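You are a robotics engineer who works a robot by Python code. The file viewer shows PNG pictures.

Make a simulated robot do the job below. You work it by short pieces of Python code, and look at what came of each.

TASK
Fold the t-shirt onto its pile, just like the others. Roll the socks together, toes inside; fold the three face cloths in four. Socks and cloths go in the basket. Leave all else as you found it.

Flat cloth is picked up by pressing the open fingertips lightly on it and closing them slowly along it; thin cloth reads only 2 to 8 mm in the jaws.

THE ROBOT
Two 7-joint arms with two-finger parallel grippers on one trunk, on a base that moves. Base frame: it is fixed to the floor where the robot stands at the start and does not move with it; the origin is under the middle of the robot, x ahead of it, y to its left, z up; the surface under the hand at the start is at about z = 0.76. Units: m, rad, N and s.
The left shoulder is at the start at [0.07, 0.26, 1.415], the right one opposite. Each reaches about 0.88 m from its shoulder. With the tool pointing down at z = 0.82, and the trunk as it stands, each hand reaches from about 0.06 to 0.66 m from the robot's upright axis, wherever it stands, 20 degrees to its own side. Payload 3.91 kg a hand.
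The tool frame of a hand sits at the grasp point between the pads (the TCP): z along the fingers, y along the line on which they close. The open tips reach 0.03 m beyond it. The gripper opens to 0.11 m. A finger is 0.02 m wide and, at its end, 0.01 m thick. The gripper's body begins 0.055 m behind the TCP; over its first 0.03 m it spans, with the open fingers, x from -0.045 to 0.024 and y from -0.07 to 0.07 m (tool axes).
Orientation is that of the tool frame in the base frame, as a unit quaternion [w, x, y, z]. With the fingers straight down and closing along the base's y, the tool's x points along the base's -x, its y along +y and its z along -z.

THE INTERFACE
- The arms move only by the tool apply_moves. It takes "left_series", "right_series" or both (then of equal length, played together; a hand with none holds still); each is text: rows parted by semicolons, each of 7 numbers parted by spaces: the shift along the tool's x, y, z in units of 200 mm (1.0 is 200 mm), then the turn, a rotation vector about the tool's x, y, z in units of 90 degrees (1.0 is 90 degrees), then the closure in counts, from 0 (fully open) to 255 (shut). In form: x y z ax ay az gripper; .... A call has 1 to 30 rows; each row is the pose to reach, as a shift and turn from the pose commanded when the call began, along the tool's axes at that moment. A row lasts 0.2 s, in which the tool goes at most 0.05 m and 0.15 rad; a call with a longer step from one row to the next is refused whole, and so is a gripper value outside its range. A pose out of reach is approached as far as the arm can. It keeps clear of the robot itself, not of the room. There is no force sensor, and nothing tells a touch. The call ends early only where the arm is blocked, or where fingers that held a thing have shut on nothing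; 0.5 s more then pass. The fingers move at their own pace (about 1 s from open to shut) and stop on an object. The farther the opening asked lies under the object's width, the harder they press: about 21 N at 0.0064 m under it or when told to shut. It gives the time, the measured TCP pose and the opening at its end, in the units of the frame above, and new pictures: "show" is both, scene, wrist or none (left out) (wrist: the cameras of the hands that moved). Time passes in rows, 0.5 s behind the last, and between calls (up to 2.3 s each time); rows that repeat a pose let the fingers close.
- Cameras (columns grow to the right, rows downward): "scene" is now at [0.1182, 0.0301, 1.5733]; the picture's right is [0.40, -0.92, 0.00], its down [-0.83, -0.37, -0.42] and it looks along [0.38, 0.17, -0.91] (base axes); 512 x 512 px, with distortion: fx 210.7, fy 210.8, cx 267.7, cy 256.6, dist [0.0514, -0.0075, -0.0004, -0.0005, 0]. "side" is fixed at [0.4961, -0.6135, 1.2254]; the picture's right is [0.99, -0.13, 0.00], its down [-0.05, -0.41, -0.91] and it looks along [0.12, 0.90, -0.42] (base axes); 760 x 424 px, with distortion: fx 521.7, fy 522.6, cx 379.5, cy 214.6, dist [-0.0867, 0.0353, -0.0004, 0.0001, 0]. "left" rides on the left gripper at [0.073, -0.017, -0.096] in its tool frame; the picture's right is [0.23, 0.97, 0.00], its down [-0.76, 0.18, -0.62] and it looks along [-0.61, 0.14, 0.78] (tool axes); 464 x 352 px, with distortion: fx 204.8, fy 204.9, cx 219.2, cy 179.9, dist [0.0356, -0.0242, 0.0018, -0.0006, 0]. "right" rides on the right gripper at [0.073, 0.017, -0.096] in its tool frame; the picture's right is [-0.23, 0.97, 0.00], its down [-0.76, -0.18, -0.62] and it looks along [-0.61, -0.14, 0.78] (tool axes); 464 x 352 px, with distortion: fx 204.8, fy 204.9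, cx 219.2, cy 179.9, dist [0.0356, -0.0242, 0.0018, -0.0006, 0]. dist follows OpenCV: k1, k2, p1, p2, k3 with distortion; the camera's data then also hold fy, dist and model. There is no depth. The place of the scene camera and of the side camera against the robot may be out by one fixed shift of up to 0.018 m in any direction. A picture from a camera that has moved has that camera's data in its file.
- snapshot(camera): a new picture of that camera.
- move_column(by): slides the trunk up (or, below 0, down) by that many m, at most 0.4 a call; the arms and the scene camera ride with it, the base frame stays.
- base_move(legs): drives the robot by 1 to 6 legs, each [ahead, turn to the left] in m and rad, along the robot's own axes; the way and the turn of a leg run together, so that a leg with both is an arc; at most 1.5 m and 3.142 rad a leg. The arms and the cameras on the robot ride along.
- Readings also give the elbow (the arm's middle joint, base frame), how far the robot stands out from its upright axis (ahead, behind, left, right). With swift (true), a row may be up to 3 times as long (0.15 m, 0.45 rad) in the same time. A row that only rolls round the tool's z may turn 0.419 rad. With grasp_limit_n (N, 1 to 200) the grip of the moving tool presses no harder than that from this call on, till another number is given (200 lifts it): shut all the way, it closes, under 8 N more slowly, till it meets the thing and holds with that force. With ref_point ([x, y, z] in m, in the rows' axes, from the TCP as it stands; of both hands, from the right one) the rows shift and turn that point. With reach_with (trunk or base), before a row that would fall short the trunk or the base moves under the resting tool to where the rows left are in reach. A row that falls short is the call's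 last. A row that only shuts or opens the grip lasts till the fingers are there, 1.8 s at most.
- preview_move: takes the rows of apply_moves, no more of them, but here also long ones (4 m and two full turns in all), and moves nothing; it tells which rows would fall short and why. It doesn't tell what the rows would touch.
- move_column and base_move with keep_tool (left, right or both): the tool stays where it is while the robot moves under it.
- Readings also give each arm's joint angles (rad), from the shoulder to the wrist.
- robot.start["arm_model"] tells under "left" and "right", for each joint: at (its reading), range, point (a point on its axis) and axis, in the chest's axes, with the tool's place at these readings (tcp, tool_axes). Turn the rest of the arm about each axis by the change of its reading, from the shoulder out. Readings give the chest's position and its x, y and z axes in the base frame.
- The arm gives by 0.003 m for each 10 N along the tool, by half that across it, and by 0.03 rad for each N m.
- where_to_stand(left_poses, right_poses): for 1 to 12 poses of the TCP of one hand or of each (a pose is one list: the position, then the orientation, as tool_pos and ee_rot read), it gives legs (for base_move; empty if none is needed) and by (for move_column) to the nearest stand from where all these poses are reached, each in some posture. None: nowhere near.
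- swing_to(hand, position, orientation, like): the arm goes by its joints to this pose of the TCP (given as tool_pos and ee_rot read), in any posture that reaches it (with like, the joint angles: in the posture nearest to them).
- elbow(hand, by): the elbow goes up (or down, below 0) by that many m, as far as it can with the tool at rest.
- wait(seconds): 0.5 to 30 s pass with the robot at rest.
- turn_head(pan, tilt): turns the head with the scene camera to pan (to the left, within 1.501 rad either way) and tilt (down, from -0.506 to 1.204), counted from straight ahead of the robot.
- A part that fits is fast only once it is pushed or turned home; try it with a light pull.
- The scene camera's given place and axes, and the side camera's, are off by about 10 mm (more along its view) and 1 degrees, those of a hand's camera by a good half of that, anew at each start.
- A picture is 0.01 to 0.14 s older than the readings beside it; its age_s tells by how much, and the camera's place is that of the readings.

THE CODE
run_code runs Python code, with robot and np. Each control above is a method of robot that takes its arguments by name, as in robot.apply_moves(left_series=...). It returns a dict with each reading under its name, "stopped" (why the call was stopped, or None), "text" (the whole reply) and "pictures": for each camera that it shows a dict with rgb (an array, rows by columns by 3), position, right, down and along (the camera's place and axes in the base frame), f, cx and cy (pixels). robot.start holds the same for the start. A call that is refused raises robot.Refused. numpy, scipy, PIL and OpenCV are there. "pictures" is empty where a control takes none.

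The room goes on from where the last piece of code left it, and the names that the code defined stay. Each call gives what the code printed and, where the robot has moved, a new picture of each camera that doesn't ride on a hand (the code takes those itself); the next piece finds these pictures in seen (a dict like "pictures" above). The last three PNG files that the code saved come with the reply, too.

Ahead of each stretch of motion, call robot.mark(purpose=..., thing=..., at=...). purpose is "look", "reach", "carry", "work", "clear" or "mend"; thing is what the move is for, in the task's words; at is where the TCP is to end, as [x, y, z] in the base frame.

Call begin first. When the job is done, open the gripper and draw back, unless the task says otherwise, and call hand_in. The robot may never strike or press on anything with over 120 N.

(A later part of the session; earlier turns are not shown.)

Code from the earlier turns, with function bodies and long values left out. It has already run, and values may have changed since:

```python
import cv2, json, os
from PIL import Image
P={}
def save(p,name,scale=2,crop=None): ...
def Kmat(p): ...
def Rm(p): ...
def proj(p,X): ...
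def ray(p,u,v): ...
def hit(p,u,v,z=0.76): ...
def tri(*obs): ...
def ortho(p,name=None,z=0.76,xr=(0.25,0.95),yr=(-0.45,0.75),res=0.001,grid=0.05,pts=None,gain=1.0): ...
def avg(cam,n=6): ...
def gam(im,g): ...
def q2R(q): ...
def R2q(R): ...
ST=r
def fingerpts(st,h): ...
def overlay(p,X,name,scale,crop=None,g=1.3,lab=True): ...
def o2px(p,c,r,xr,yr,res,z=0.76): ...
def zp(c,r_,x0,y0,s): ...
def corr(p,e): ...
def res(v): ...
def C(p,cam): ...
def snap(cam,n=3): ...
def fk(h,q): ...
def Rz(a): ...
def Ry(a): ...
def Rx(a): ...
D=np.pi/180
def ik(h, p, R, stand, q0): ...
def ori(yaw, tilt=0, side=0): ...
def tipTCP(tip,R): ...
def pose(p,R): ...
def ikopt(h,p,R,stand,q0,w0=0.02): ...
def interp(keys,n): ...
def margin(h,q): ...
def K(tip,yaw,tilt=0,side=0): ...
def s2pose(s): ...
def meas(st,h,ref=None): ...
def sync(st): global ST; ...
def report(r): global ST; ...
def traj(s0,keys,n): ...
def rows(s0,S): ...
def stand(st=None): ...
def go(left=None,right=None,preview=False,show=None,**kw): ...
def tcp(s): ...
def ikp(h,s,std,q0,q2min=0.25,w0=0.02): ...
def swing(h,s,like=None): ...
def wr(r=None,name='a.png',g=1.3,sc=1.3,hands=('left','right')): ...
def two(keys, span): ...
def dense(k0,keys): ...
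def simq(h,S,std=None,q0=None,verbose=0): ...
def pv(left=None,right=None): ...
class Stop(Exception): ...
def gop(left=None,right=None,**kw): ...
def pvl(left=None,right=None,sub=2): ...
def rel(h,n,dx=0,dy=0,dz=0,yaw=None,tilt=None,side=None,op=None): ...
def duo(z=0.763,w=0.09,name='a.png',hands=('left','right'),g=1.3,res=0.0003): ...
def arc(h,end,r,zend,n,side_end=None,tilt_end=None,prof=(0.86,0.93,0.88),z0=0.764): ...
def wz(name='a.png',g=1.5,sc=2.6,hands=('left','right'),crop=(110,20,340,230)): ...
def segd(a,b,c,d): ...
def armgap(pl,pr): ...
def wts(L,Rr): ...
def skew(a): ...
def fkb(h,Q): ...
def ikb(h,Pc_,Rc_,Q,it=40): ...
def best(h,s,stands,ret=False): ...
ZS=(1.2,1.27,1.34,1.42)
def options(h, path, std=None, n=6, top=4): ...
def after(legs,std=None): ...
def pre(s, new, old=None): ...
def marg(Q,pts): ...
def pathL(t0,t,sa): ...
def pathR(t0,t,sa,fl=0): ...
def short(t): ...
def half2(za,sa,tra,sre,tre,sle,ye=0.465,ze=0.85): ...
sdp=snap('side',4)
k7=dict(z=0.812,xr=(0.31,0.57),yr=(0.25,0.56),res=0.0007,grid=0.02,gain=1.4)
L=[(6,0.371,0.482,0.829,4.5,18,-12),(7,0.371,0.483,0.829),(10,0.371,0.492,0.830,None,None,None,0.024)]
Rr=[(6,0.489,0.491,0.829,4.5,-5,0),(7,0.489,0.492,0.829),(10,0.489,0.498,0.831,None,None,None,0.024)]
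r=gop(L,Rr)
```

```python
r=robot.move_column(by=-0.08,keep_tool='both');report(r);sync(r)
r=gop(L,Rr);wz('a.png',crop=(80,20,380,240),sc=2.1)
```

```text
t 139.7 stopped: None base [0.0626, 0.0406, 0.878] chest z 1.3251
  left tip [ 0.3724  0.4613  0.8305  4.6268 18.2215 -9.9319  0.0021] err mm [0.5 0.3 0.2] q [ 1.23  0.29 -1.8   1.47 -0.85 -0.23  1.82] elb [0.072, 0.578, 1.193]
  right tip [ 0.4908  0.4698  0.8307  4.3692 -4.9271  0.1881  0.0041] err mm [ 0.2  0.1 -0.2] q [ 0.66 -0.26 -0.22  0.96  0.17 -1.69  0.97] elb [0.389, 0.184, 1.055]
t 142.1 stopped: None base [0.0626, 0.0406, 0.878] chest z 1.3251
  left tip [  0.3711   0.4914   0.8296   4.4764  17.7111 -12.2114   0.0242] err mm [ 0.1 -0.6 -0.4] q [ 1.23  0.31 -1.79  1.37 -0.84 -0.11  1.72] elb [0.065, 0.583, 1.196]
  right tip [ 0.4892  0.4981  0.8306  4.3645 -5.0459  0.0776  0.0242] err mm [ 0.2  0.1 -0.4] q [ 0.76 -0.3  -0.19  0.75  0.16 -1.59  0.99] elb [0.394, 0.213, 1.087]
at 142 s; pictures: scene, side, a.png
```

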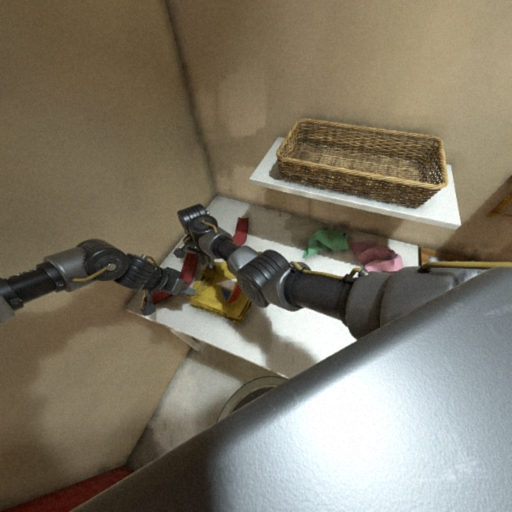

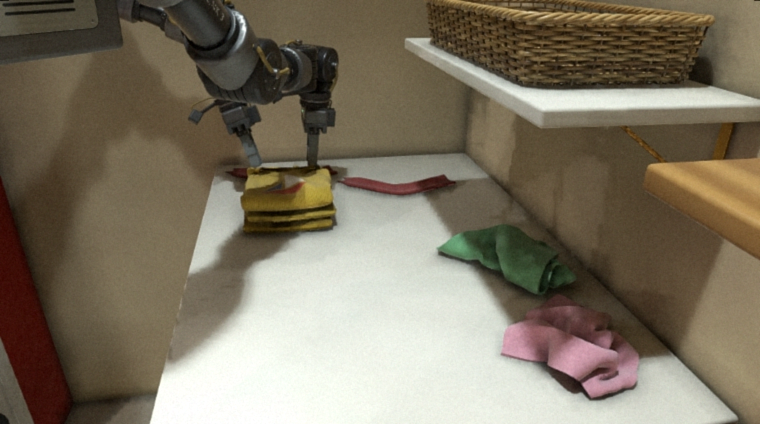

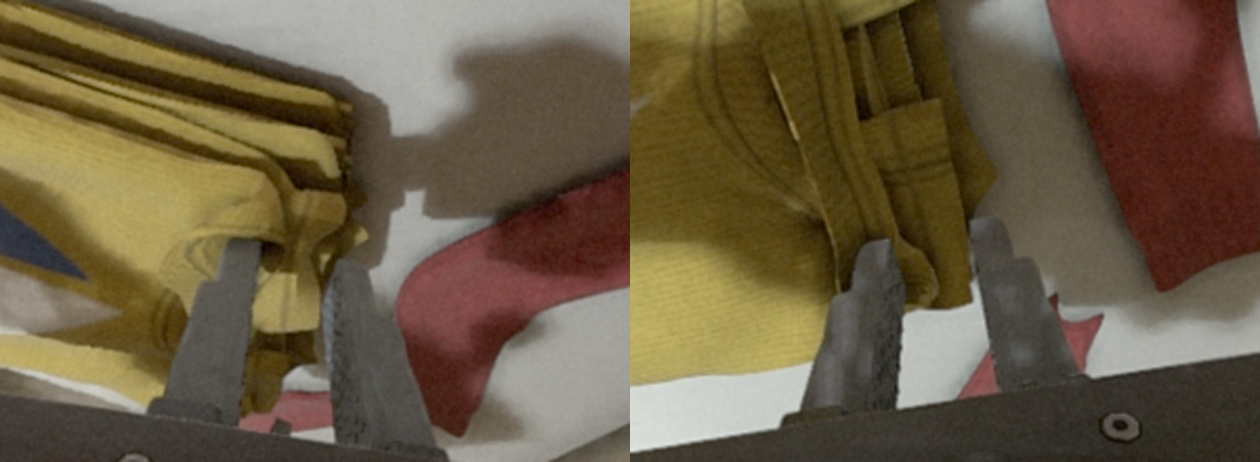

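```python
robot.mark(purpose="mend",thing="the t-shirt",at=[0.48,0.53,0.85])
L=[(3,0.374,0.492,0.845),(7,0.381,0.462,0.85,4.5,18,0)];Rr=[(3,0.489,0.497,0.846),(7,0.489,0.468,0.85,4.5,-5,3)]
r=gop(L,Rr)
pl=snap('left',4);pr=snap('right',4);sc=snap('scene',4);sdp=snap('side',4)
Image.fromarray(overlay(pl,None,None,3,(0,0,330,230),1.5)).save('a.png');Image.fromarray(overlay(pr,None,None,3,(0,0,330,230),1.7)).save('b.png')
```

```text
t 144.0 stopped: None base [0.0626, 0.0406, 0.878] chest z 1.3251
  left tip [ 0.3814  0.4621  0.8505  4.6294 18.0793  0.0758  0.0242] err mm [0.4 0.1 0.5] q [ 1.27  0.22 -1.8   1.55 -0.96 -0.44  1.98] elb [0.096, 0.57, 1.206]
  right tip [ 0.4893  0.4677  0.8494  4.4864 -5.0527  2.8385  0.0242] err mm [ 0.3 -0.3 -0.6] q [ 0.62 -0.25 -0.22  1.09  0.18 -1.74  0.95] elb [0.384, 0.176, 1.046]
at 144 s; pictures: scene, side, a.png, b.png
```

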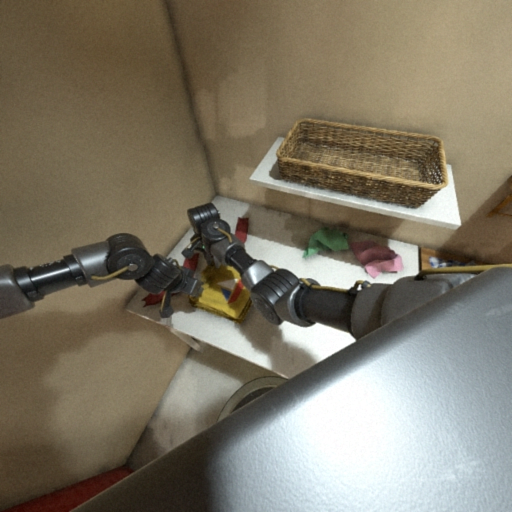

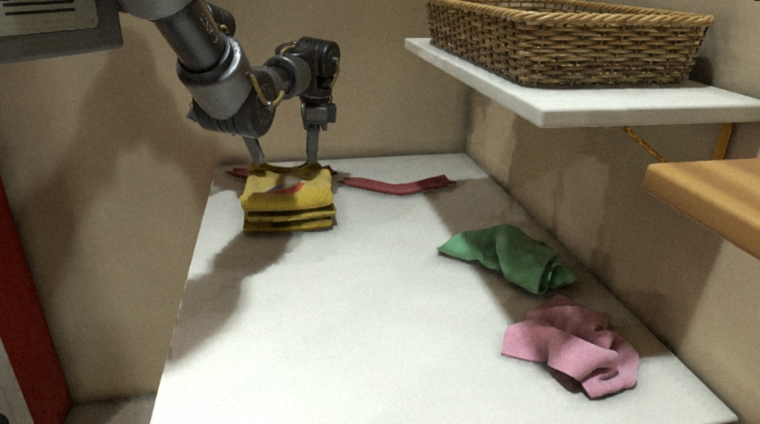

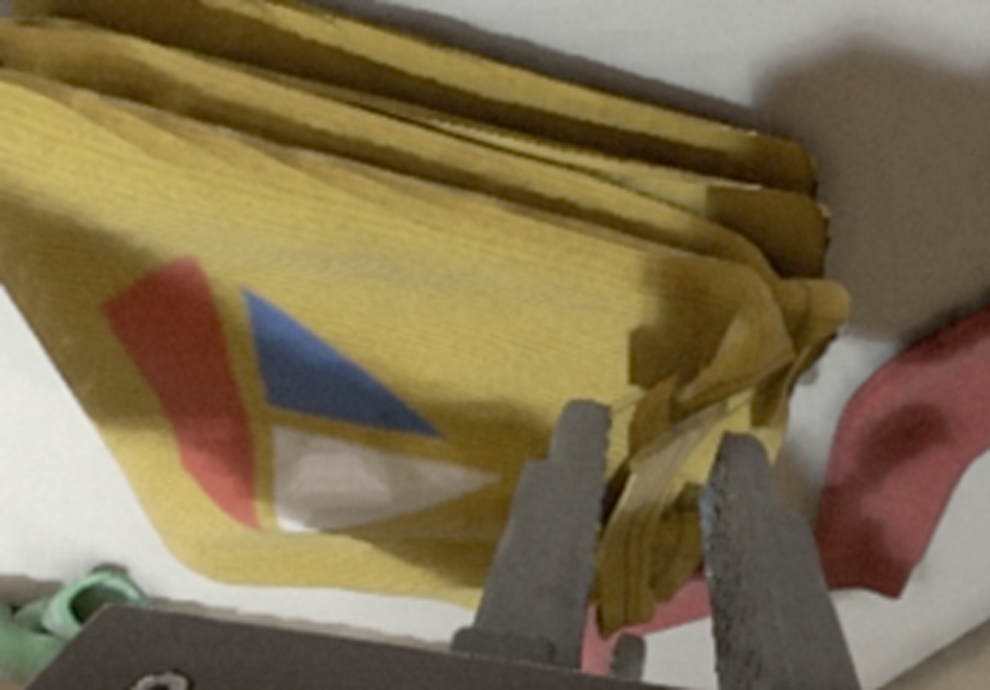

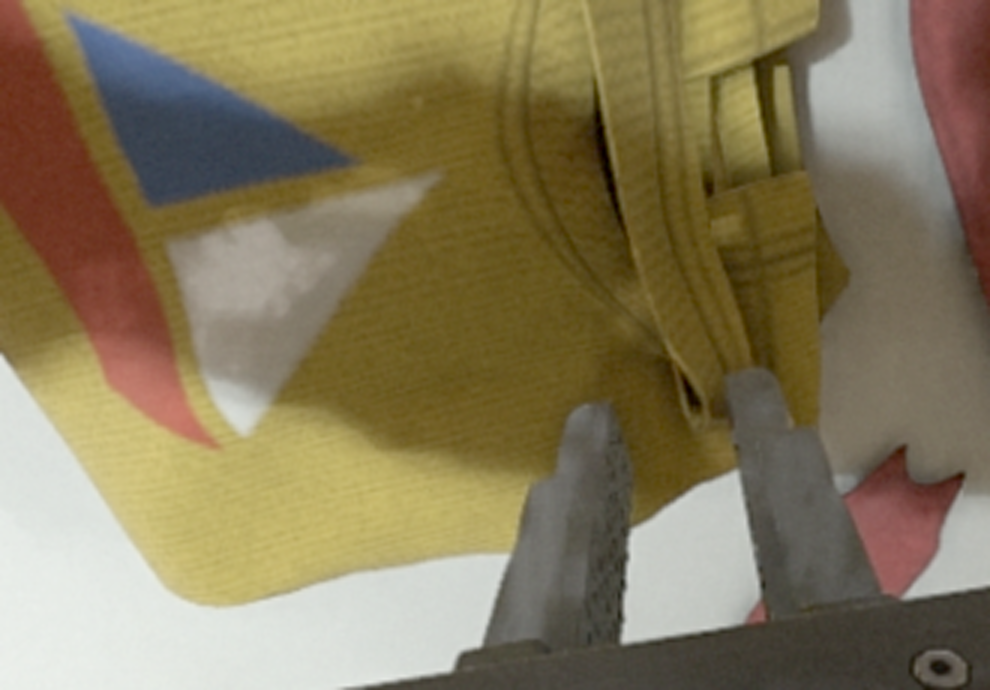

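```python
def Z(c,r_,s=3,x0=0,y0=0): return (x0+(c+.5)/s-.5,y0+(r_+.5)/s-.5)
for n,a,b in (('sail',(503,479),(444,171)),('bluetip',(448,438),(363,163)),('blue2',(244,289),(66,10)),('wR',(281,531),(245,438)),('colfar',(603,637),(697,428)),('redR',(259,529),(219,449))):
    print(n,tri((pl,*Z(*a)),(pr,*Z(*b))))
for z in (0.82,0.83,0.84): print(z,hit(pl,*Z(612,405),z),hit(pl,*Z(672,378),z),hit(pr,*Z(590,50),z),hit(pr,*Z(625,240),z))
Image.fromarray(overlay(sdp,None,None,9,(235,150,345,215),1.6)).save('a.png')
```

```text
sail (array([0.4327, 0.4272, 0.8287]), [array([ 0.4, -0. ]), array([-0.6,  0.2])])
bluetip (array([0.4284, 0.4089, 0.8219]), [array([ 0.1, -0. ]), array([-0.2,  0. ])])
blue2 (array([0.3932, 0.3618, 0.8218]), [array([-0.1,  0. ]), array([ 0.1, -0.1])])
wR (array([0.4799, 0.3601, 0.8351]), [array([ 1.3, -0.4]), array([-1.7,  0.6])])
colfar (array([0.4903, 0.4729, 0.8474]), [array([-0.3, -0. ]), array([ 0.5, -0.2])])
redR (array([0.4815, 0.3528, 0.8353]), [array([ 1. , -0.3]), array([-1.3,  0.4])])
0.82 [0.3997 0.4522 0.82  ] [0.3847 0.4648 0.82  ] [0.4169 0.4618 0.82  ] [0.4524 0.4622 0.82  ]
0.83 [0.3899 0.451  0.83  ] [0.3762 0.4627 0.83  ] [0.418  0.4622 0.83  ] [0.4512 0.4627 0.83  ]
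0.84 [0.3802 0.4499 0.84  ] [0.3676 0.4605 0.84  ] [0.4191 0.4627 0.84  ] [0.4501 0.4631 0.84  ]
at 144 s; pictures: a.png
```

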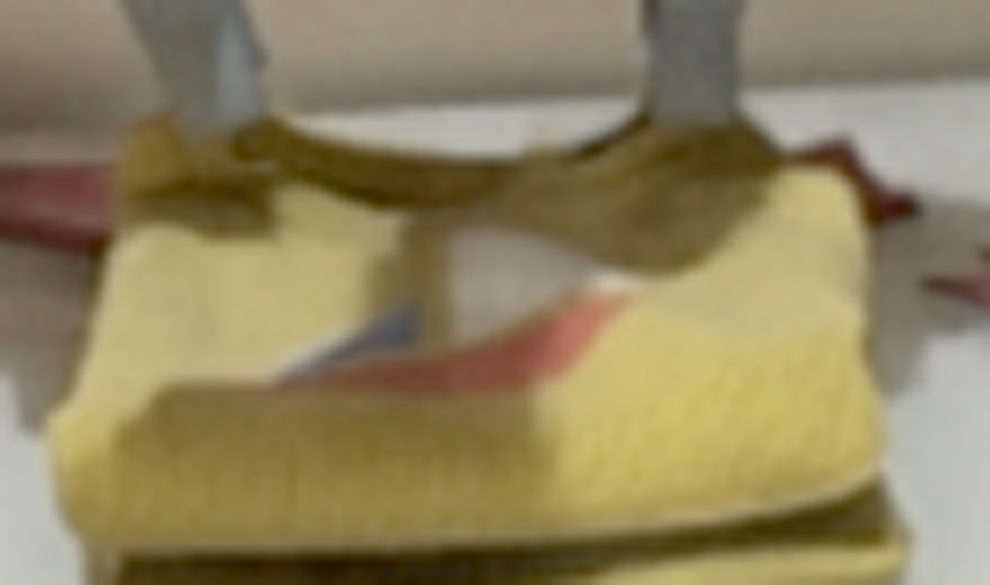

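```python
L=[(4,0.392,0.440,0.848,4.5,18,0,0.006),(7,0.391,0.444,0.831),(13,0.387,0.49,0.829),(17,0.385,0.518,0.827),(21,0.384,0.53,0.86)]
Rr=[(4,0.491,0.444,0.852,4.5,-7,3,0.006),(7,0.490,0.449,0.838),(13,0.486,0.495,0.833),(17,0.484,0.522,0.828),(21,0.486,0.522,0.86)]
t=pv(L,Rr);print(short(t))
if not t.startswith('every'):
    for dx,tr,sr in ((0,-3,3),(0,-5,-3),(0.004,-3,-2),(0.004,0,0)):
        R2=[(4,0.491+dx,0.444,0.852,4.5,tr,sr,0.006),(7,0.490+dx,0.449,0.838),(13,0.486+dx,0.495,0.833),(17,0.484+dx,0.522,0.828),(21,0.486+dx,0.515,0.86)]
        L2=[(k[0],k[1]-0.004,*k[2:]) for k in L];L2[0]=(4,0.388,0.440,0.848,4.5,24,0,0.006)
        t=pv(L2,R2);print(dx,tr,sr,short(t))
        if t.startswith('every'): L,Rr=L2,R2;break
r=gop(L,Rr);wz('a.png',crop=(0,0,464,260),sc=1.4)
sdp=snap('side',4);Image.fromarray(overlay(sdp,None,None,8,(235,150,345,240),1.5)).save('b.png')
```

```text
right row 7: the arm would meet the robot's body; short by 0.004 m and 0.0 rad
0 -3 3 every row is in reach
t 149.0 stopped: None base [0.0626, 0.0406, 0.878] chest z 1.3245
  left tip [ 0.3807  0.5302  0.8593  4.5973 23.6716 -0.1438  0.0054] err mm [ 0.7  0.2 -0.7] q [ 1.29  0.35 -1.82  1.51 -0.79 -0.36  1.79] elb [0.054, 0.596, 1.217]
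  right tip [ 0.4862  0.515   0.8598  4.552  -3.2112  2.8801  0.0063] err mm [ 0.2 -0.  -0.2] q [ 0.76 -0.3  -0.2   0.85  0.03 -1.63  1.12] elb [0.393, 0.212, 1.085]
at 149 s; pictures: scene, side, a.png, b.png
```

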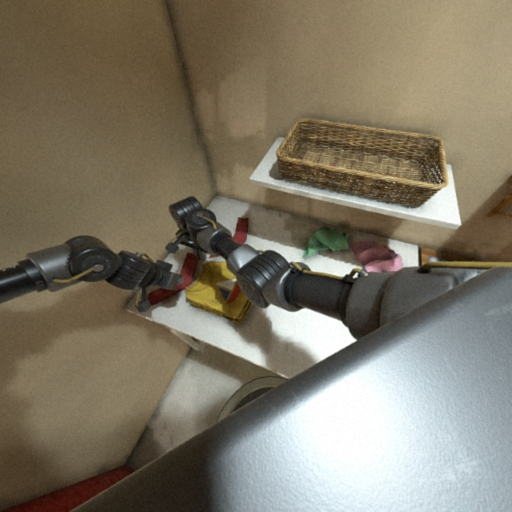

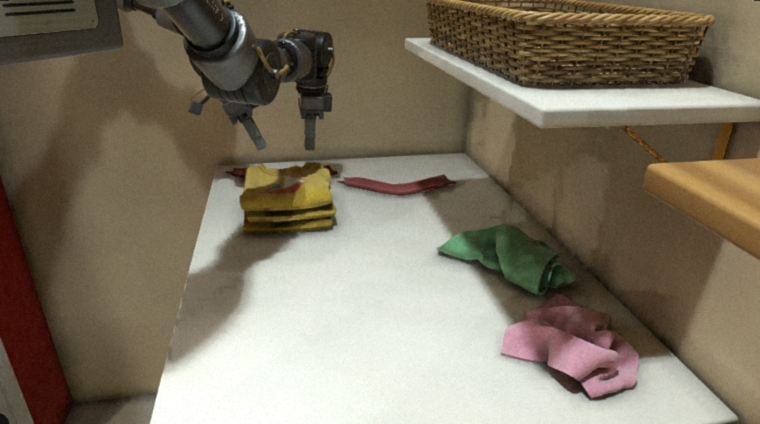

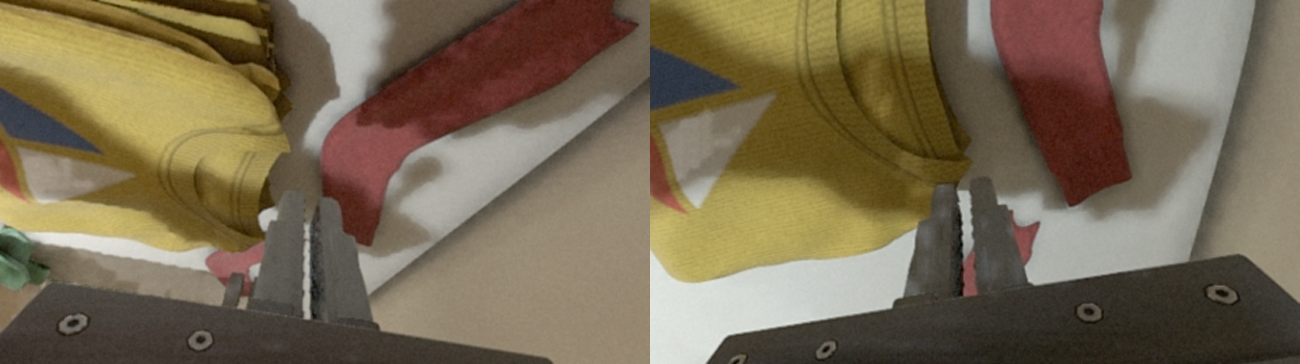

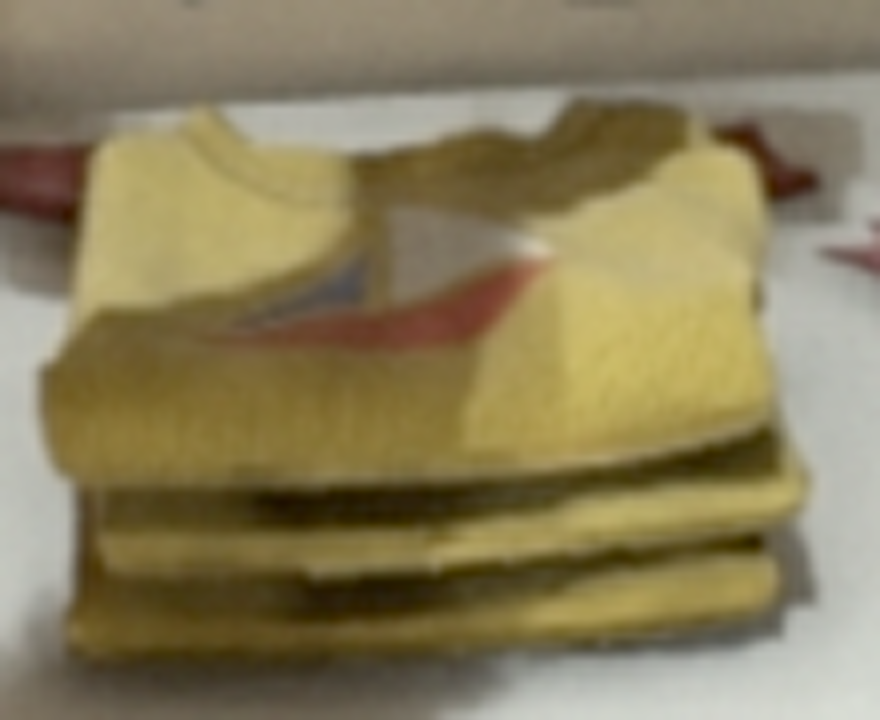

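```python
pl=snap('left',6);pr=snap('right',6)
a=ortho(pl,z=0.764,xr=(0.24,0.58),yr=(0.52,0.74),res=0.0004,grid=0.02,gain=1.7)
b=ortho(pr,z=0.764,xr=(0.38,0.72),yr=(0.48,0.70),res=0.0004,grid=0.02,gain=1.9)
Image.fromarray(np.hstack([a[:850],b[:850]])).save('a.png')
```

```text
at 149 s; pictures: a.png
```

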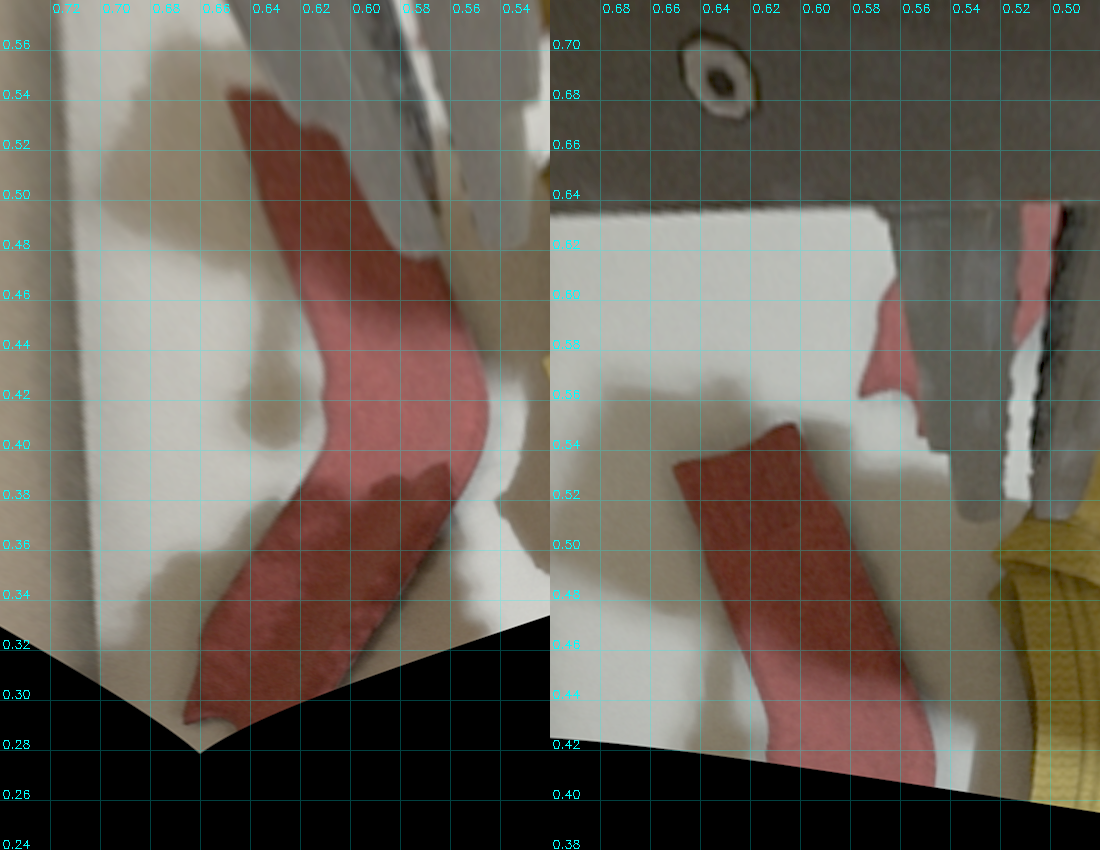

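```python
def enh(p,crop,s,g=1.6):
    x0,y0,x1,y1=crop;im=p['rgb'][y0:y1,x0:x1,0].astype(float)
    im=cv2.resize(im,None,fx=s,fy=s,interpolation=cv2.INTER_CUBIC);b=cv2.GaussianBlur(im,(0,0),s*4)
    return np.clip(128+(im/b-1)*700,0,255).astype(np.uint8)
pr=snap('right',16)
Image.fromarray(np.hstack([enh(P['left'],(345,110,435,220),6),enh(pr,(275,50,365,160),6)])).save('a.png')
pl=snap('left',10);Image.fromarray(overlay(pl,None,None,6,(360,0,464,80),1.8)).save('b.png')
```

```text
at 149 s; pictures: a.png, b.png
```

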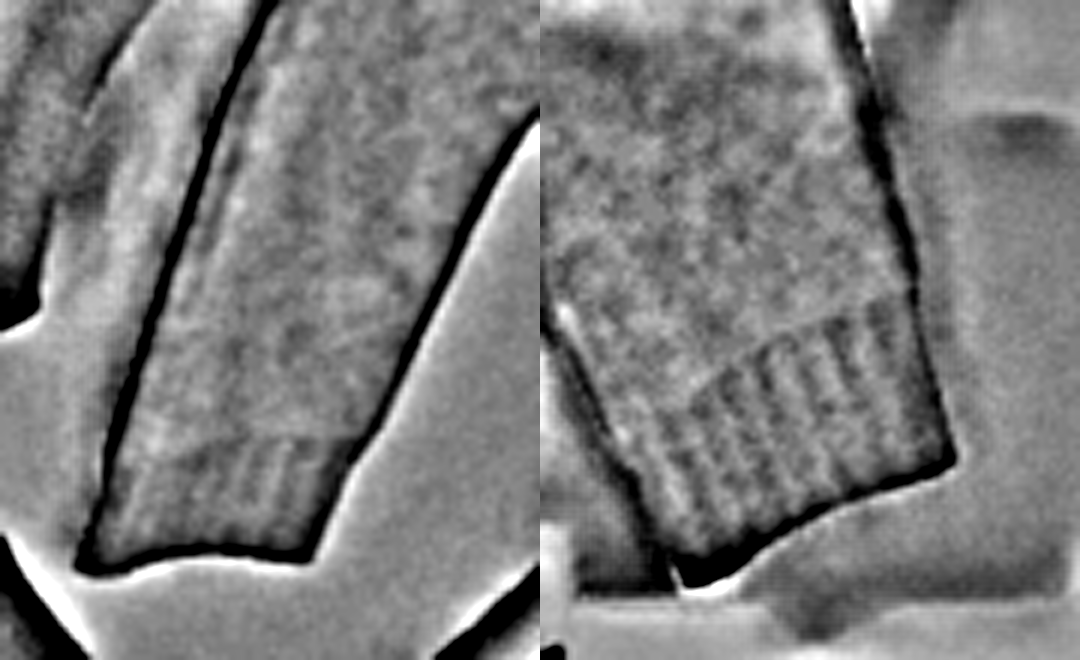

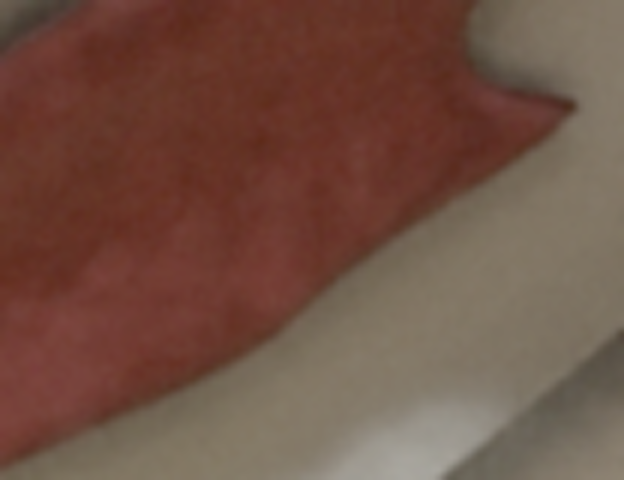

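```python
x0,y0,th0,_=stand()
G=[(x0,y0,th0)]+[after([[a,t]])[:3] for a,t in ((0.04,0.0),(0.05,0.12),(0.07,0.1),(0,0.15))]
stands=[(*g,z) for g in G for z in ZS]
for h,s in (('left',[0.324,0.635,0.765,59,25,0]),('right',[0.591,0.54,0.765,68,10,0]),('right',[0.55,0.48,0.95,68,25,0])):
    print(h,s);print(np.round(best(h,s,stands).reshape(len(G),-1),2))
print(np.round(G,3))
G=[(x,y,th*D) for x,y in ((0.06,0.04),(0.0,0.0),(-0.06,-0.03)) for th in (15,30,45)]
stands=[(*g,z) for g in G for z in ZS]
for h,s in (('left',[0.42,-0.05,1.0,4,35,0]),('left',[0.295,0.14,0.775,4,20,0]),('right',[0.42,-0.05,1.0,14,35,0]),('right',[0.295,0.14,0.775,14,10,0])):
    print(h,s,np.round(best(h,s,stands).reshape(len(G),-1).max(1),2))
```

```text
left [0.324, 0.635, 0.765, 59, 25, 0]
[[0.4  0.62 0.73 0.56]
 [0.35 0.6  0.75 0.7 ]
 [0.37 0.52 0.66 0.55]
 [0.34 0.53 0.7  0.62]
 [0.32 0.55 0.52 0.18]]
right [0.591, 0.54, 0.765, 68, 10, 0]
[[ 0.2  -0.21 -0.24 -0.28]
 [ 0.27  0.25 -0.2  -0.25]
 [ 0.21  0.44  0.4  -0.22]
 [ 0.19  0.36  0.42 -0.2 ]
 [ 0.37  0.35 -0.2  -0.25]]
right [0.55, 0.48, 0.95, 68, 25, 0]
[[0.03 0.17 0.14 0.46]
 [0.   0.12 0.24 0.38]
 [0.   0.05 0.25 0.27]
 [0.   0.03 0.23 0.23]
 [0.   0.12 0.27 0.43]]
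[[0.066 0.042 0.878]
 [0.091 0.073 0.878]
 [0.095 0.082 0.998]
 [0.107 0.098 0.978]
 [0.066 0.042 1.028]]
left [0.42, -0.05, 1.0, 4, 35, 0] [-0.05 -0.2  -0.27  0.08 -0.19 -0.27  0.13 -0.2  -0.3 ]
left [0.295, 0.14, 0.775, 4, 20, 0] [-0.04 -0.02 -0.04  0.23  0.27  0.24  0.49  0.5   0.19]
right [0.42, -0.05, 1.0, 14, 35, 0] [ 0.02 -0.24 -0.24  0.16  0.02 -0.24  0.33  0.15  0.01]
right [0.295, 0.14, 0.775, 14, 10, 0] [0.1  0.11 0.06 0.22 0.38 0.34 0.12 0.44 0.51]
at 149 s; pictures: none, as the robot has not moved
```

```python
def jpath(h,q1,std=None,n=8,q0=None):
    std=std or stand();q0=np.array(q0 if q0 is not None else ST[h+'_joint angles'])
    Q=q0+(np.array(q1)-q0)*np.linspace(0,1,n+1)[:,None];pts,R,_=fkb(h,Q);Rb=Rz(std[2]);pts=pts@Rb.T+[std[0],std[1],std[3]]
    for p,r_ in zip(pts,R): print('  elb',np.round(p[3],2),'wr',np.round(p[5],2),'tip',np.round(p[7]+0.03*(Rb@r_)[:,2],3))
legs=[[0.05,0.11]];new=(*after(legs)[:3],1.30)
sl=pre([0.315,0.615,0.85,59,25,0,0.04],new);sr=pre([0.585,0.53,0.87,68,12,0,0.04],new);print(sl,sr)
oL=options('left',[sl[:6],sl[:6]+[0,0,-0.05,0,0,0]],top=5)
print(short(pv(None,[(10,*sr)])))
```

```text
[ 0.3424  0.5475  0.8745 52.6975 25.      0.      0.04  ] [ 0.6015  0.4334  0.8945 61.6975 12.      0.      0.04  ]
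left 0.38 [ 0.36  0.08 -0.6   1.72  0.15 -1.62  0.49] -> [ 0.33  0.08 -0.61  1.6   0.16 -1.47  0.5 ] elb [0.   0.39 0.98]
left 0.36 [ 0.35  0.05 -0.49  1.72 -0.18 -1.62  0.71] -> [ 0.34  0.1  -0.57  1.6  -0.15 -1.47  0.77] elb [0.   0.38 0.98]
left 0.33 [ 0.39  0.09 -0.71  1.7   0.51 -1.63  0.24] -> [ 0.32  0.04 -0.64  1.58  0.48 -1.46  0.2 ] elb [0.01 0.4  0.98]
left 0.31 [ 0.35  0.02 -0.4   1.7  -0.51 -1.63  0.94] -> [ 0.37  0.11 -0.54  1.58 -0.45 -1.47  1.04] elb [0.01 0.38 0.98]
left 0.27 [ 0.37 -0.01 -0.31  1.67 -0.8  -1.63  1.14] -> [ 0.41  0.13 -0.54  1.56 -0.7  -1.45  1.28] elb [0.02 0.38 0.98]
every row is in reach
at 149 s; pictures: scene, side
```

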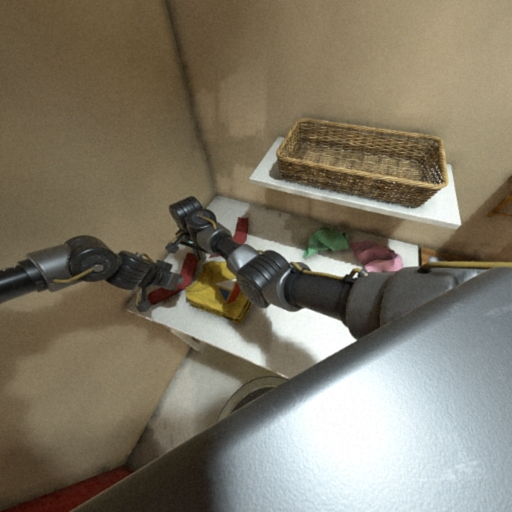

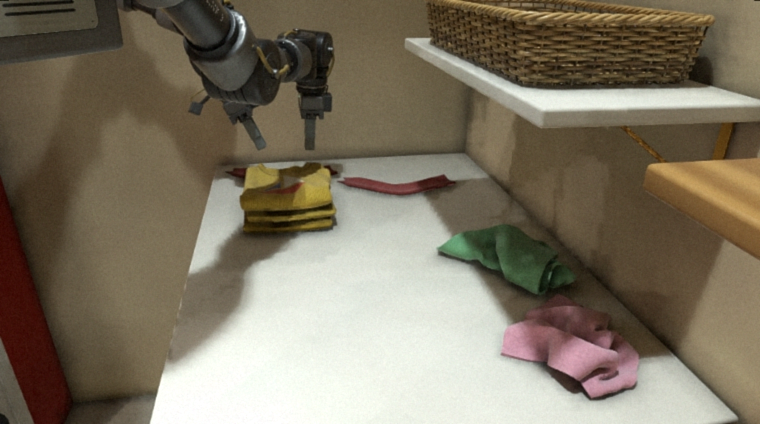

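```python
robot.mark(purpose="reach",thing="the socks",at=[0.591,0.54,0.79])
r=gop(None,[(10,*sr)])
jpath('left',oL[0])
sc=snap('scene',4);ortho(sc,'a.png',z=0.825,xr=(0.28,0.6),yr=(0.24,0.58),res=0.0005,grid=0.02,gain=1.2)
```

```text
t 151.5 stopped: None base [0.0626, 0.0406, 0.878] chest z 1.3252
  left tip [ 0.3807  0.5301  0.859   4.4749 23.6727 -0.1181  0.0054] err mm [ 0.7  0.1 -1. ] q [ 1.29  0.35 -1.82  1.51 -0.79 -0.36  1.79] elb [0.055, 0.595, 1.217]
  right tip [ 0.6021  0.434   0.8943 61.6023 11.8382 -0.1047  0.0392] err mm [ 0.6  0.6 -0.2] q [ 0.62 -0.12  0.06  1.29 -0.64 -1.73  0.44] elb [0.431, 0.145, 1.037]
  elb [0.05 0.6  1.22] wr [0.29 0.52 1.06] tip [0.381 0.531 0.859]
  elb [0.06 0.58 1.18] wr [0.31 0.48 1.06] tip [0.44  0.492 0.88 ]
  elb [0.06 0.56 1.14] wr [0.33 0.45 1.07] tip [0.483 0.471 0.908]
  elb [0.06 0.54 1.11] wr [0.34 0.43 1.08] tip [0.507 0.47  0.937]
  elb [0.05 0.51 1.08] wr [0.35 0.42 1.09] tip [0.51  0.485 0.955]
  elb [0.04 0.49 1.05] wr [0.34 0.42 1.09] tip [0.494 0.51  0.959]
  elb [0.03 0.46 1.02] wr [0.33 0.44 1.1 ] tip [0.458 0.534 0.944]
  elb [0.02 0.42 1.  ] wr [0.31 0.45 1.09] tip [0.406 0.549 0.914]
  elb [0.   0.39 0.98] wr [0.29 0.47 1.07] tip [0.342 0.548 0.875]
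at 152 s; pictures: scene, side, a.png
```

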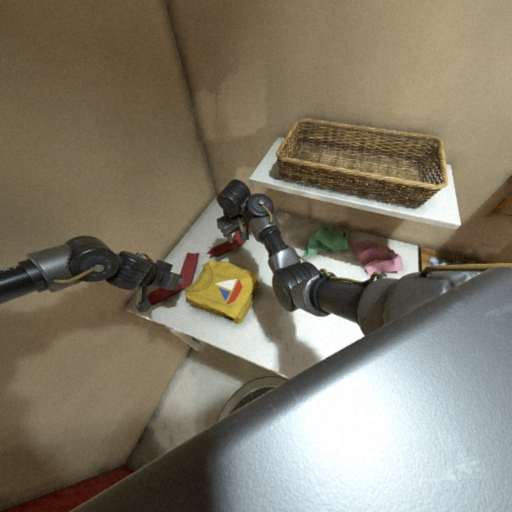

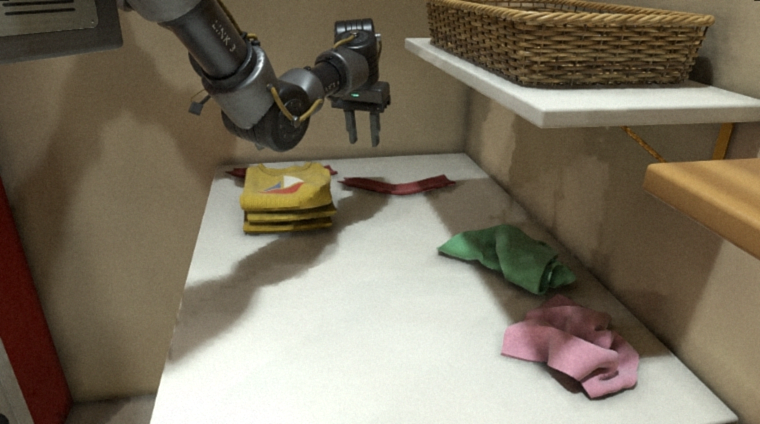

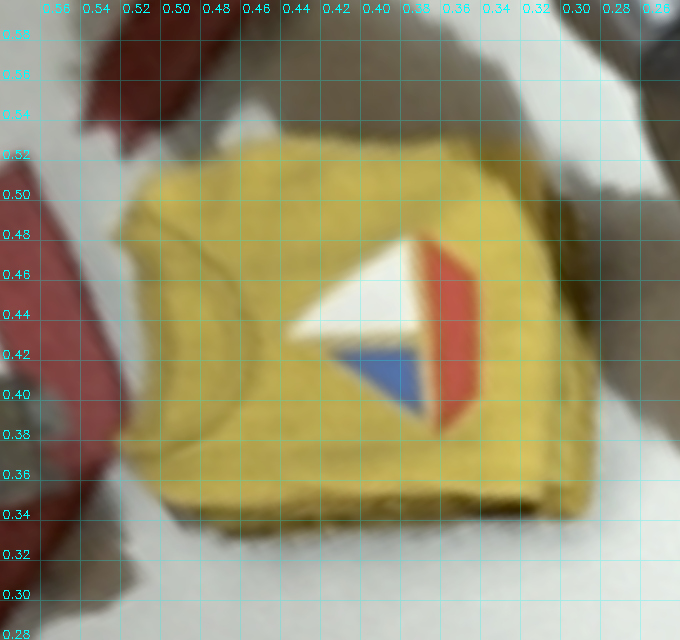

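```python
sl=pre([0.295,0.60,0.85,59,25,0,0.04],new)
oL=options('left',[sl[:6],sl[:6]+[0,0,-0.05,0,0,0]],top=1);jpath('left',oL[0],n=4)
robot.mark(purpose="reach",thing="the socks",at=[0.324,0.635,0.79])
try:
    r=swing('left',sl,oL[0])
except robot.Refused as e: print('refused',e)
wr(hands=('right',),sc=1.6,g=1.4)
```

```text
left 0.36 [ 0.3   0.09 -0.53  1.81 -0.09 -1.65  0.66] -> [ 0.28  0.13 -0.59  1.69 -0.08 -1.5   0.72] elb [-0.02  0.38  0.97]
  elb [0.05 0.6  1.22] wr [0.29 0.52 1.06] tip [0.381 0.531 0.859]
  elb [0.06 0.56 1.14] wr [0.32 0.45 1.06] tip [0.471 0.461 0.901]
  elb [0.04 0.51 1.07] wr [0.33 0.41 1.08] tip [0.495 0.465 0.944]
  elb [0.02 0.45 1.01] wr [0.32 0.42 1.09] tip [0.442 0.512 0.937]
  elb [-0.02  0.38  0.97] wr [0.26 0.46 1.07] tip [0.321 0.535 0.875]
t 154.0 stopped: None base [0.0626, 0.0406, 0.878] chest z 1.3255
  left tip [ 0.321   0.535   0.8749 52.8295 24.9917 -0.3006  0.0054] err mm [ 0.1  0.2 -0.3] q [ 0.29  0.08 -0.5   1.8  -0.16 -1.65  0.7 ] elb [-0.016, 0.375, 0.971]
  right tip [ 0.6016  0.4338  0.8943 61.5467 11.6719 -0.1388  0.0392] err mm [ 0.1  0.4 -0.2] q [ 0.62 -0.12  0.05  1.29 -0.63 -1.73  0.44] elb [0.431, 0.145, 1.037]
at 154 s; pictures: scene, side, a.png
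```

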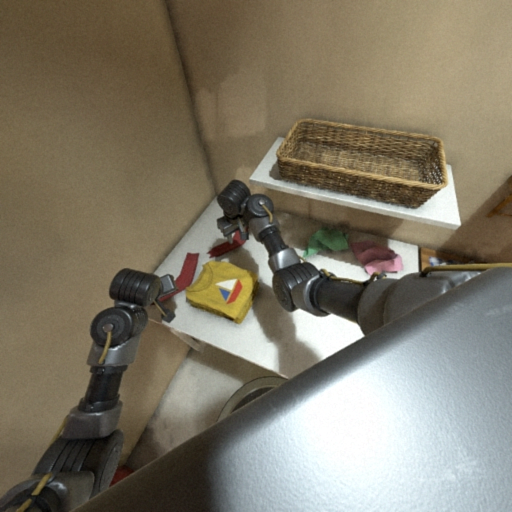

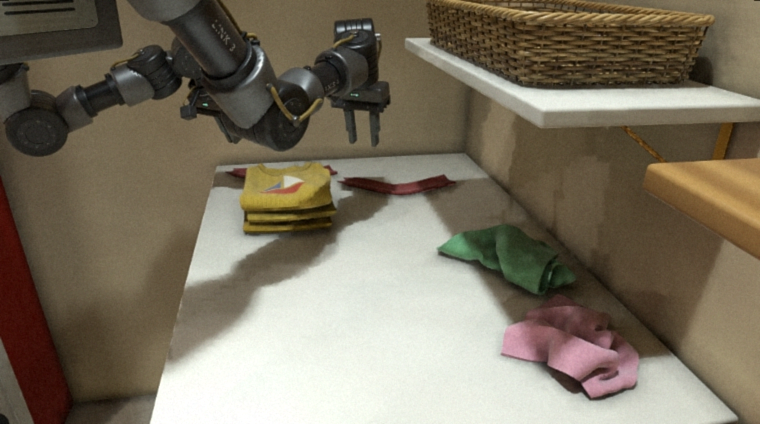

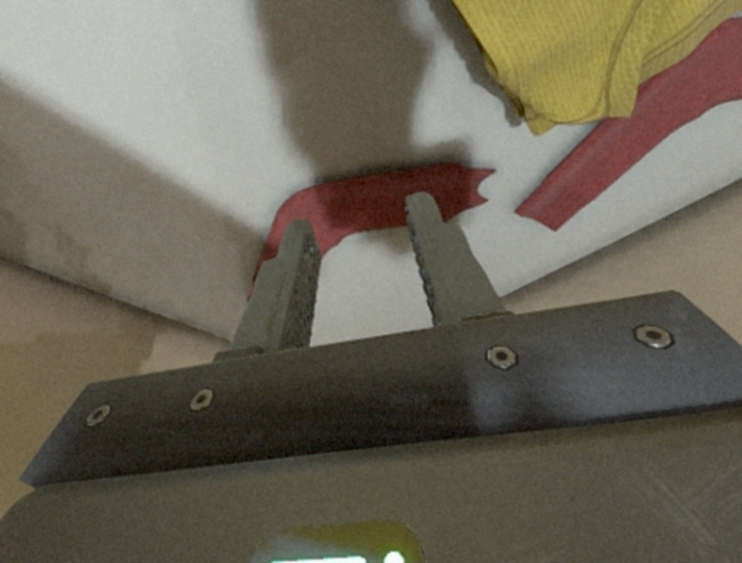

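```python
r=robot.base_move(legs=legs);sync(r);report(r)
r=robot.move_column(by=-0.025);sync(r);report(r)
L=[(7,0.322,0.632,0.795,59,25,0,0.042)];Rr=[(7,0.591,0.540,0.80,68,10,0,0.042)]
r=gop(L,Rr);duo(z=0.766,g=1.8,w=0.075,res=0.00027)
```

```text
t 155.7 stopped: None base [0.0943, 0.0817, 0.984] chest z 1.3255
  left tip [ 0.2952  0.5984  0.8763 59.0458 25.1167 -0.1631  0.0054] err mm [0. 0. 0.] q [ 0.29  0.08 -0.5   1.8  -0.16 -1.65  0.7 ] elb [-0.022, 0.405, 0.971]
  right tip [ 0.5853  0.5287  0.8954 68.275  12.0696  0.0013  0.0392] err mm [0. 0. 0.] q [ 0.62 -0.12  0.06  1.29 -0.64 -1.73  0.43] elb [0.447, 0.224, 1.037]
t 156.8 stopped: None base [0.0943, 0.0818, 0.984] chest z 1.3004
  left tip [ 0.2955  0.5996  0.8512 59.0458 25.1167 -0.1631  0.0054] err mm [0. 0. 0.] q [ 0.3   0.08 -0.5   1.81 -0.15 -1.65  0.7 ] elb [-0.022, 0.406, 0.946]
  right tip [ 0.5855  0.5301  0.8696 68.275  12.0696  0.0013  0.0392] err mm [0. 0. 0.] q [ 0.62 -0.12  0.06  1.29 -0.65 -1.73  0.43] elb [0.447, 0.224, 1.012]
t 158.9 stopped: None base [0.0943, 0.0818, 0.984] chest z 1.3004
  left tip [ 0.3224  0.6326  0.7935 58.9684 24.7824  0.1873  0.0423] err mm [ 0.4  0.6 -1.5] q [ 0.37  0.08 -0.55  1.52 -0.13 -1.43  0.72] elb [-0.006, 0.426, 0.957]
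  right tip [ 0.5914  0.5398  0.7996 67.8357 10.0203 -0.1037  0.0422] err mm [ 0.4 -0.2 -0.4] q [ 0.65 -0.04 -0.1   1.02 -0.55 -1.48  0.46] elb [0.4751, 0.219, 1.019]
at 159 s; pictures: scene, side, a.png
```

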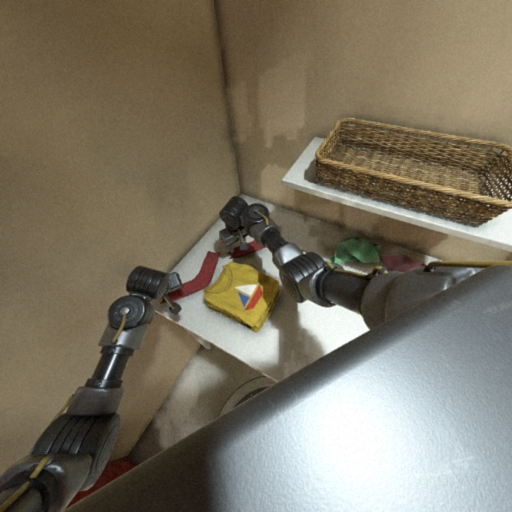

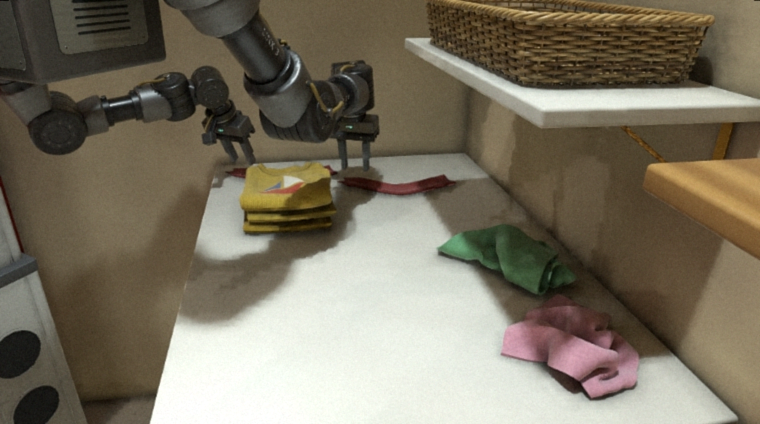

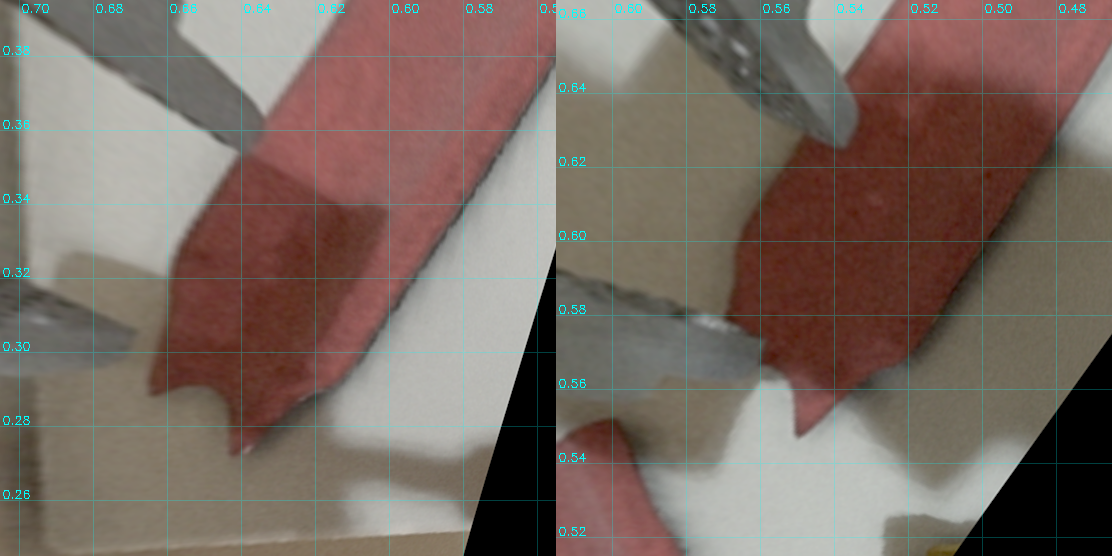

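```python
L=[(4,0.322,0.636,0.773,57,25,0,0.042),(6,0.322,0.636,0.7635)];Rr=[(4,0.595,0.541,0.771,66,10,0,0.042),(6,0.595,0.541,0.761)]
r=gop(L,Rr)
robot.mark(purpose="carry",thing="the socks",at=[0.29,0.18,0.80])
L=[(4,0.322,0.636,0.764,None,None,None,0.0),(5,0.322,0.636,0.7645)];Rr=[(4,0.595,0.541,0.7615,None,None,None,0.0),(5,0.595,0.541,0.762)]
r=gop(L,Rr);wz('a.png',crop=(110,60,350,220),sc=2.4,g=1.8)
```

```text
t 160.7 stopped: None base [0.0943, 0.0818, 0.984] chest z 1.3005
  left tip [ 0.322   0.6362  0.7657 56.9373 25.171  -0.1147  0.0397] err mm [0.  0.2 2.2] q [ 0.36  0.09 -0.56  1.44 -0.13 -1.32  0.7 ] elb [-0.01, 0.4259, 0.956]
  right tip [ 0.5954  0.5411  0.7644 66.2391 10.2199 -0.0895  0.0422] err mm [0.4 0.1 3.4] q [ 0.67 -0.02 -0.19  0.88 -0.46 -1.34  0.46] elb [0.484, 0.22, 1.024]
t 163.2 stopped: None base [0.0943, 0.0818, 0.984] chest z 1.3004
  left tip [ 0.3225  0.6358  0.7658 57.0085 25.1141  0.0286  0.003 ] err mm [ 0.5 -0.2  1.3] q [ 0.37  0.09 -0.56  1.44 -0.13 -1.33  0.7 ] elb [-0.009, 0.426, 0.957]
  right tip [ 0.5954  0.5414  0.7644 66.2192 10.091   0.1344  0.0036] err mm [0.4 0.4 2.4] q [ 0.67 -0.02 -0.18  0.87 -0.47 -1.34  0.46] elb [0.484, 0.221, 1.024]
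at 163 s; pictures: scene, side, a.png
```

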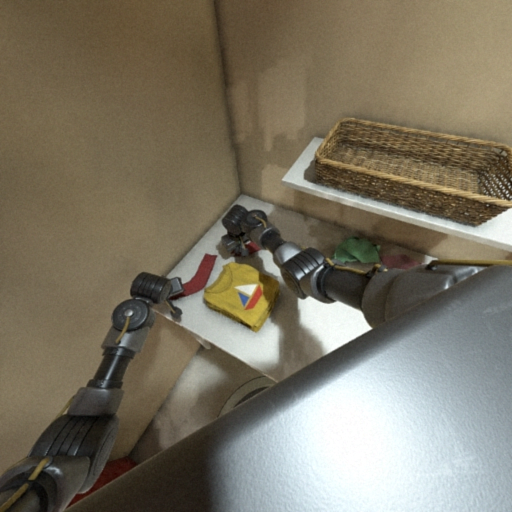

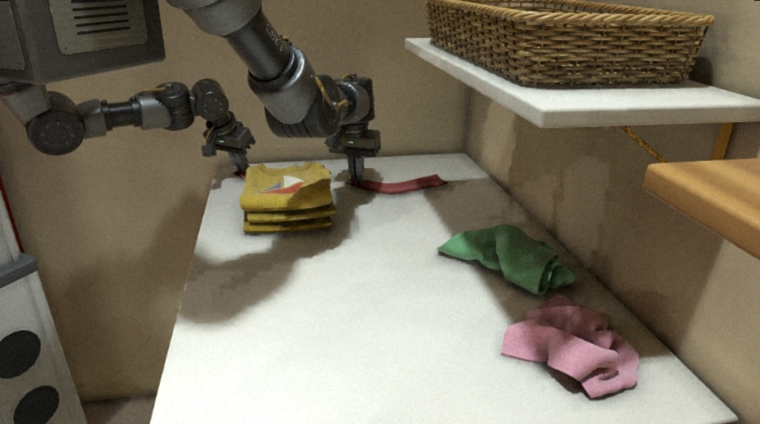

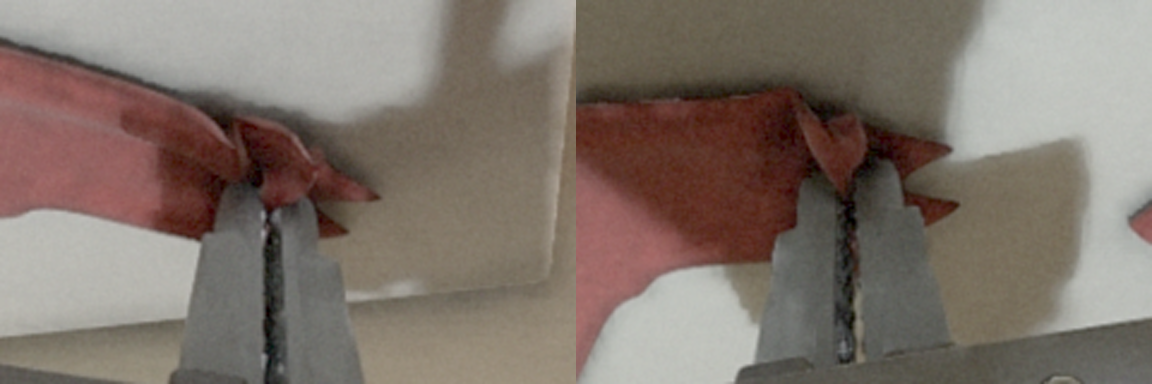

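```python
ok=False
for tl,tr,zr,yr in ((48,45,0.985,66),(48,38,0.97,62),(48,50,0.985,58),(45,35,0.95,58)):
    L=[(5,0.325,0.632,0.82,57,28),(14,0.315,0.61,0.965,55,tl)];Rr=[(5,0.60,0.538,0.82,66,14),(14,0.605,0.52,zr,yr,tr)]
    t=pv(L,Rr);print(tl,tr,zr,short(t))
    if t.startswith('every'): break
r=gop(L,Rr)
r=robot.move_column(by=0.12);sync(r);report(r)
```

```text
48 45 0.985 every row is in reach
t 166.7 stopped: None base [0.0943, 0.0818, 0.984] chest z 1.3004
  left tip [ 0.3149  0.6102  0.9641 55.0105 47.9465  0.0616  0.0029] err mm [-0.1  0.2 -0.9] q [ 0.57  0.39 -0.98  2.08 -0.06 -1.6   1.07] elb [-0.068, 0.524, 1.007]
  right tip [ 0.6055  0.5204  0.9847 66.2731 44.6374 -0.2327  0.0036] err mm [ 0.5  0.4 -0.3] q [ 0.42 -0.12  0.11  1.87 -0.66 -1.51  0.4 ] elb [0.416, 0.171, 0.969]
t 169.1 stopped: None base [0.0943, 0.0818, 0.984] chest z 1.4207
  left tip [ 0.3149  0.6109  1.0828 55.0105 47.9465  0.0616  0.0029] err mm [0. 0. 0.] q [ 0.56  0.38 -0.95  2.07 -0.12 -1.59  1.1 ] elb [-0.067, 0.521, 1.125]
  right tip [ 0.6056  0.5207  1.1041 66.2731 44.6374 -0.2327  0.0036] err mm [0. 0. 0.] q [ 0.42 -0.12  0.11  1.87 -0.68 -1.5   0.42] elb [0.416, 0.171, 1.089]
at 169 s; pictures: scene, side
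```

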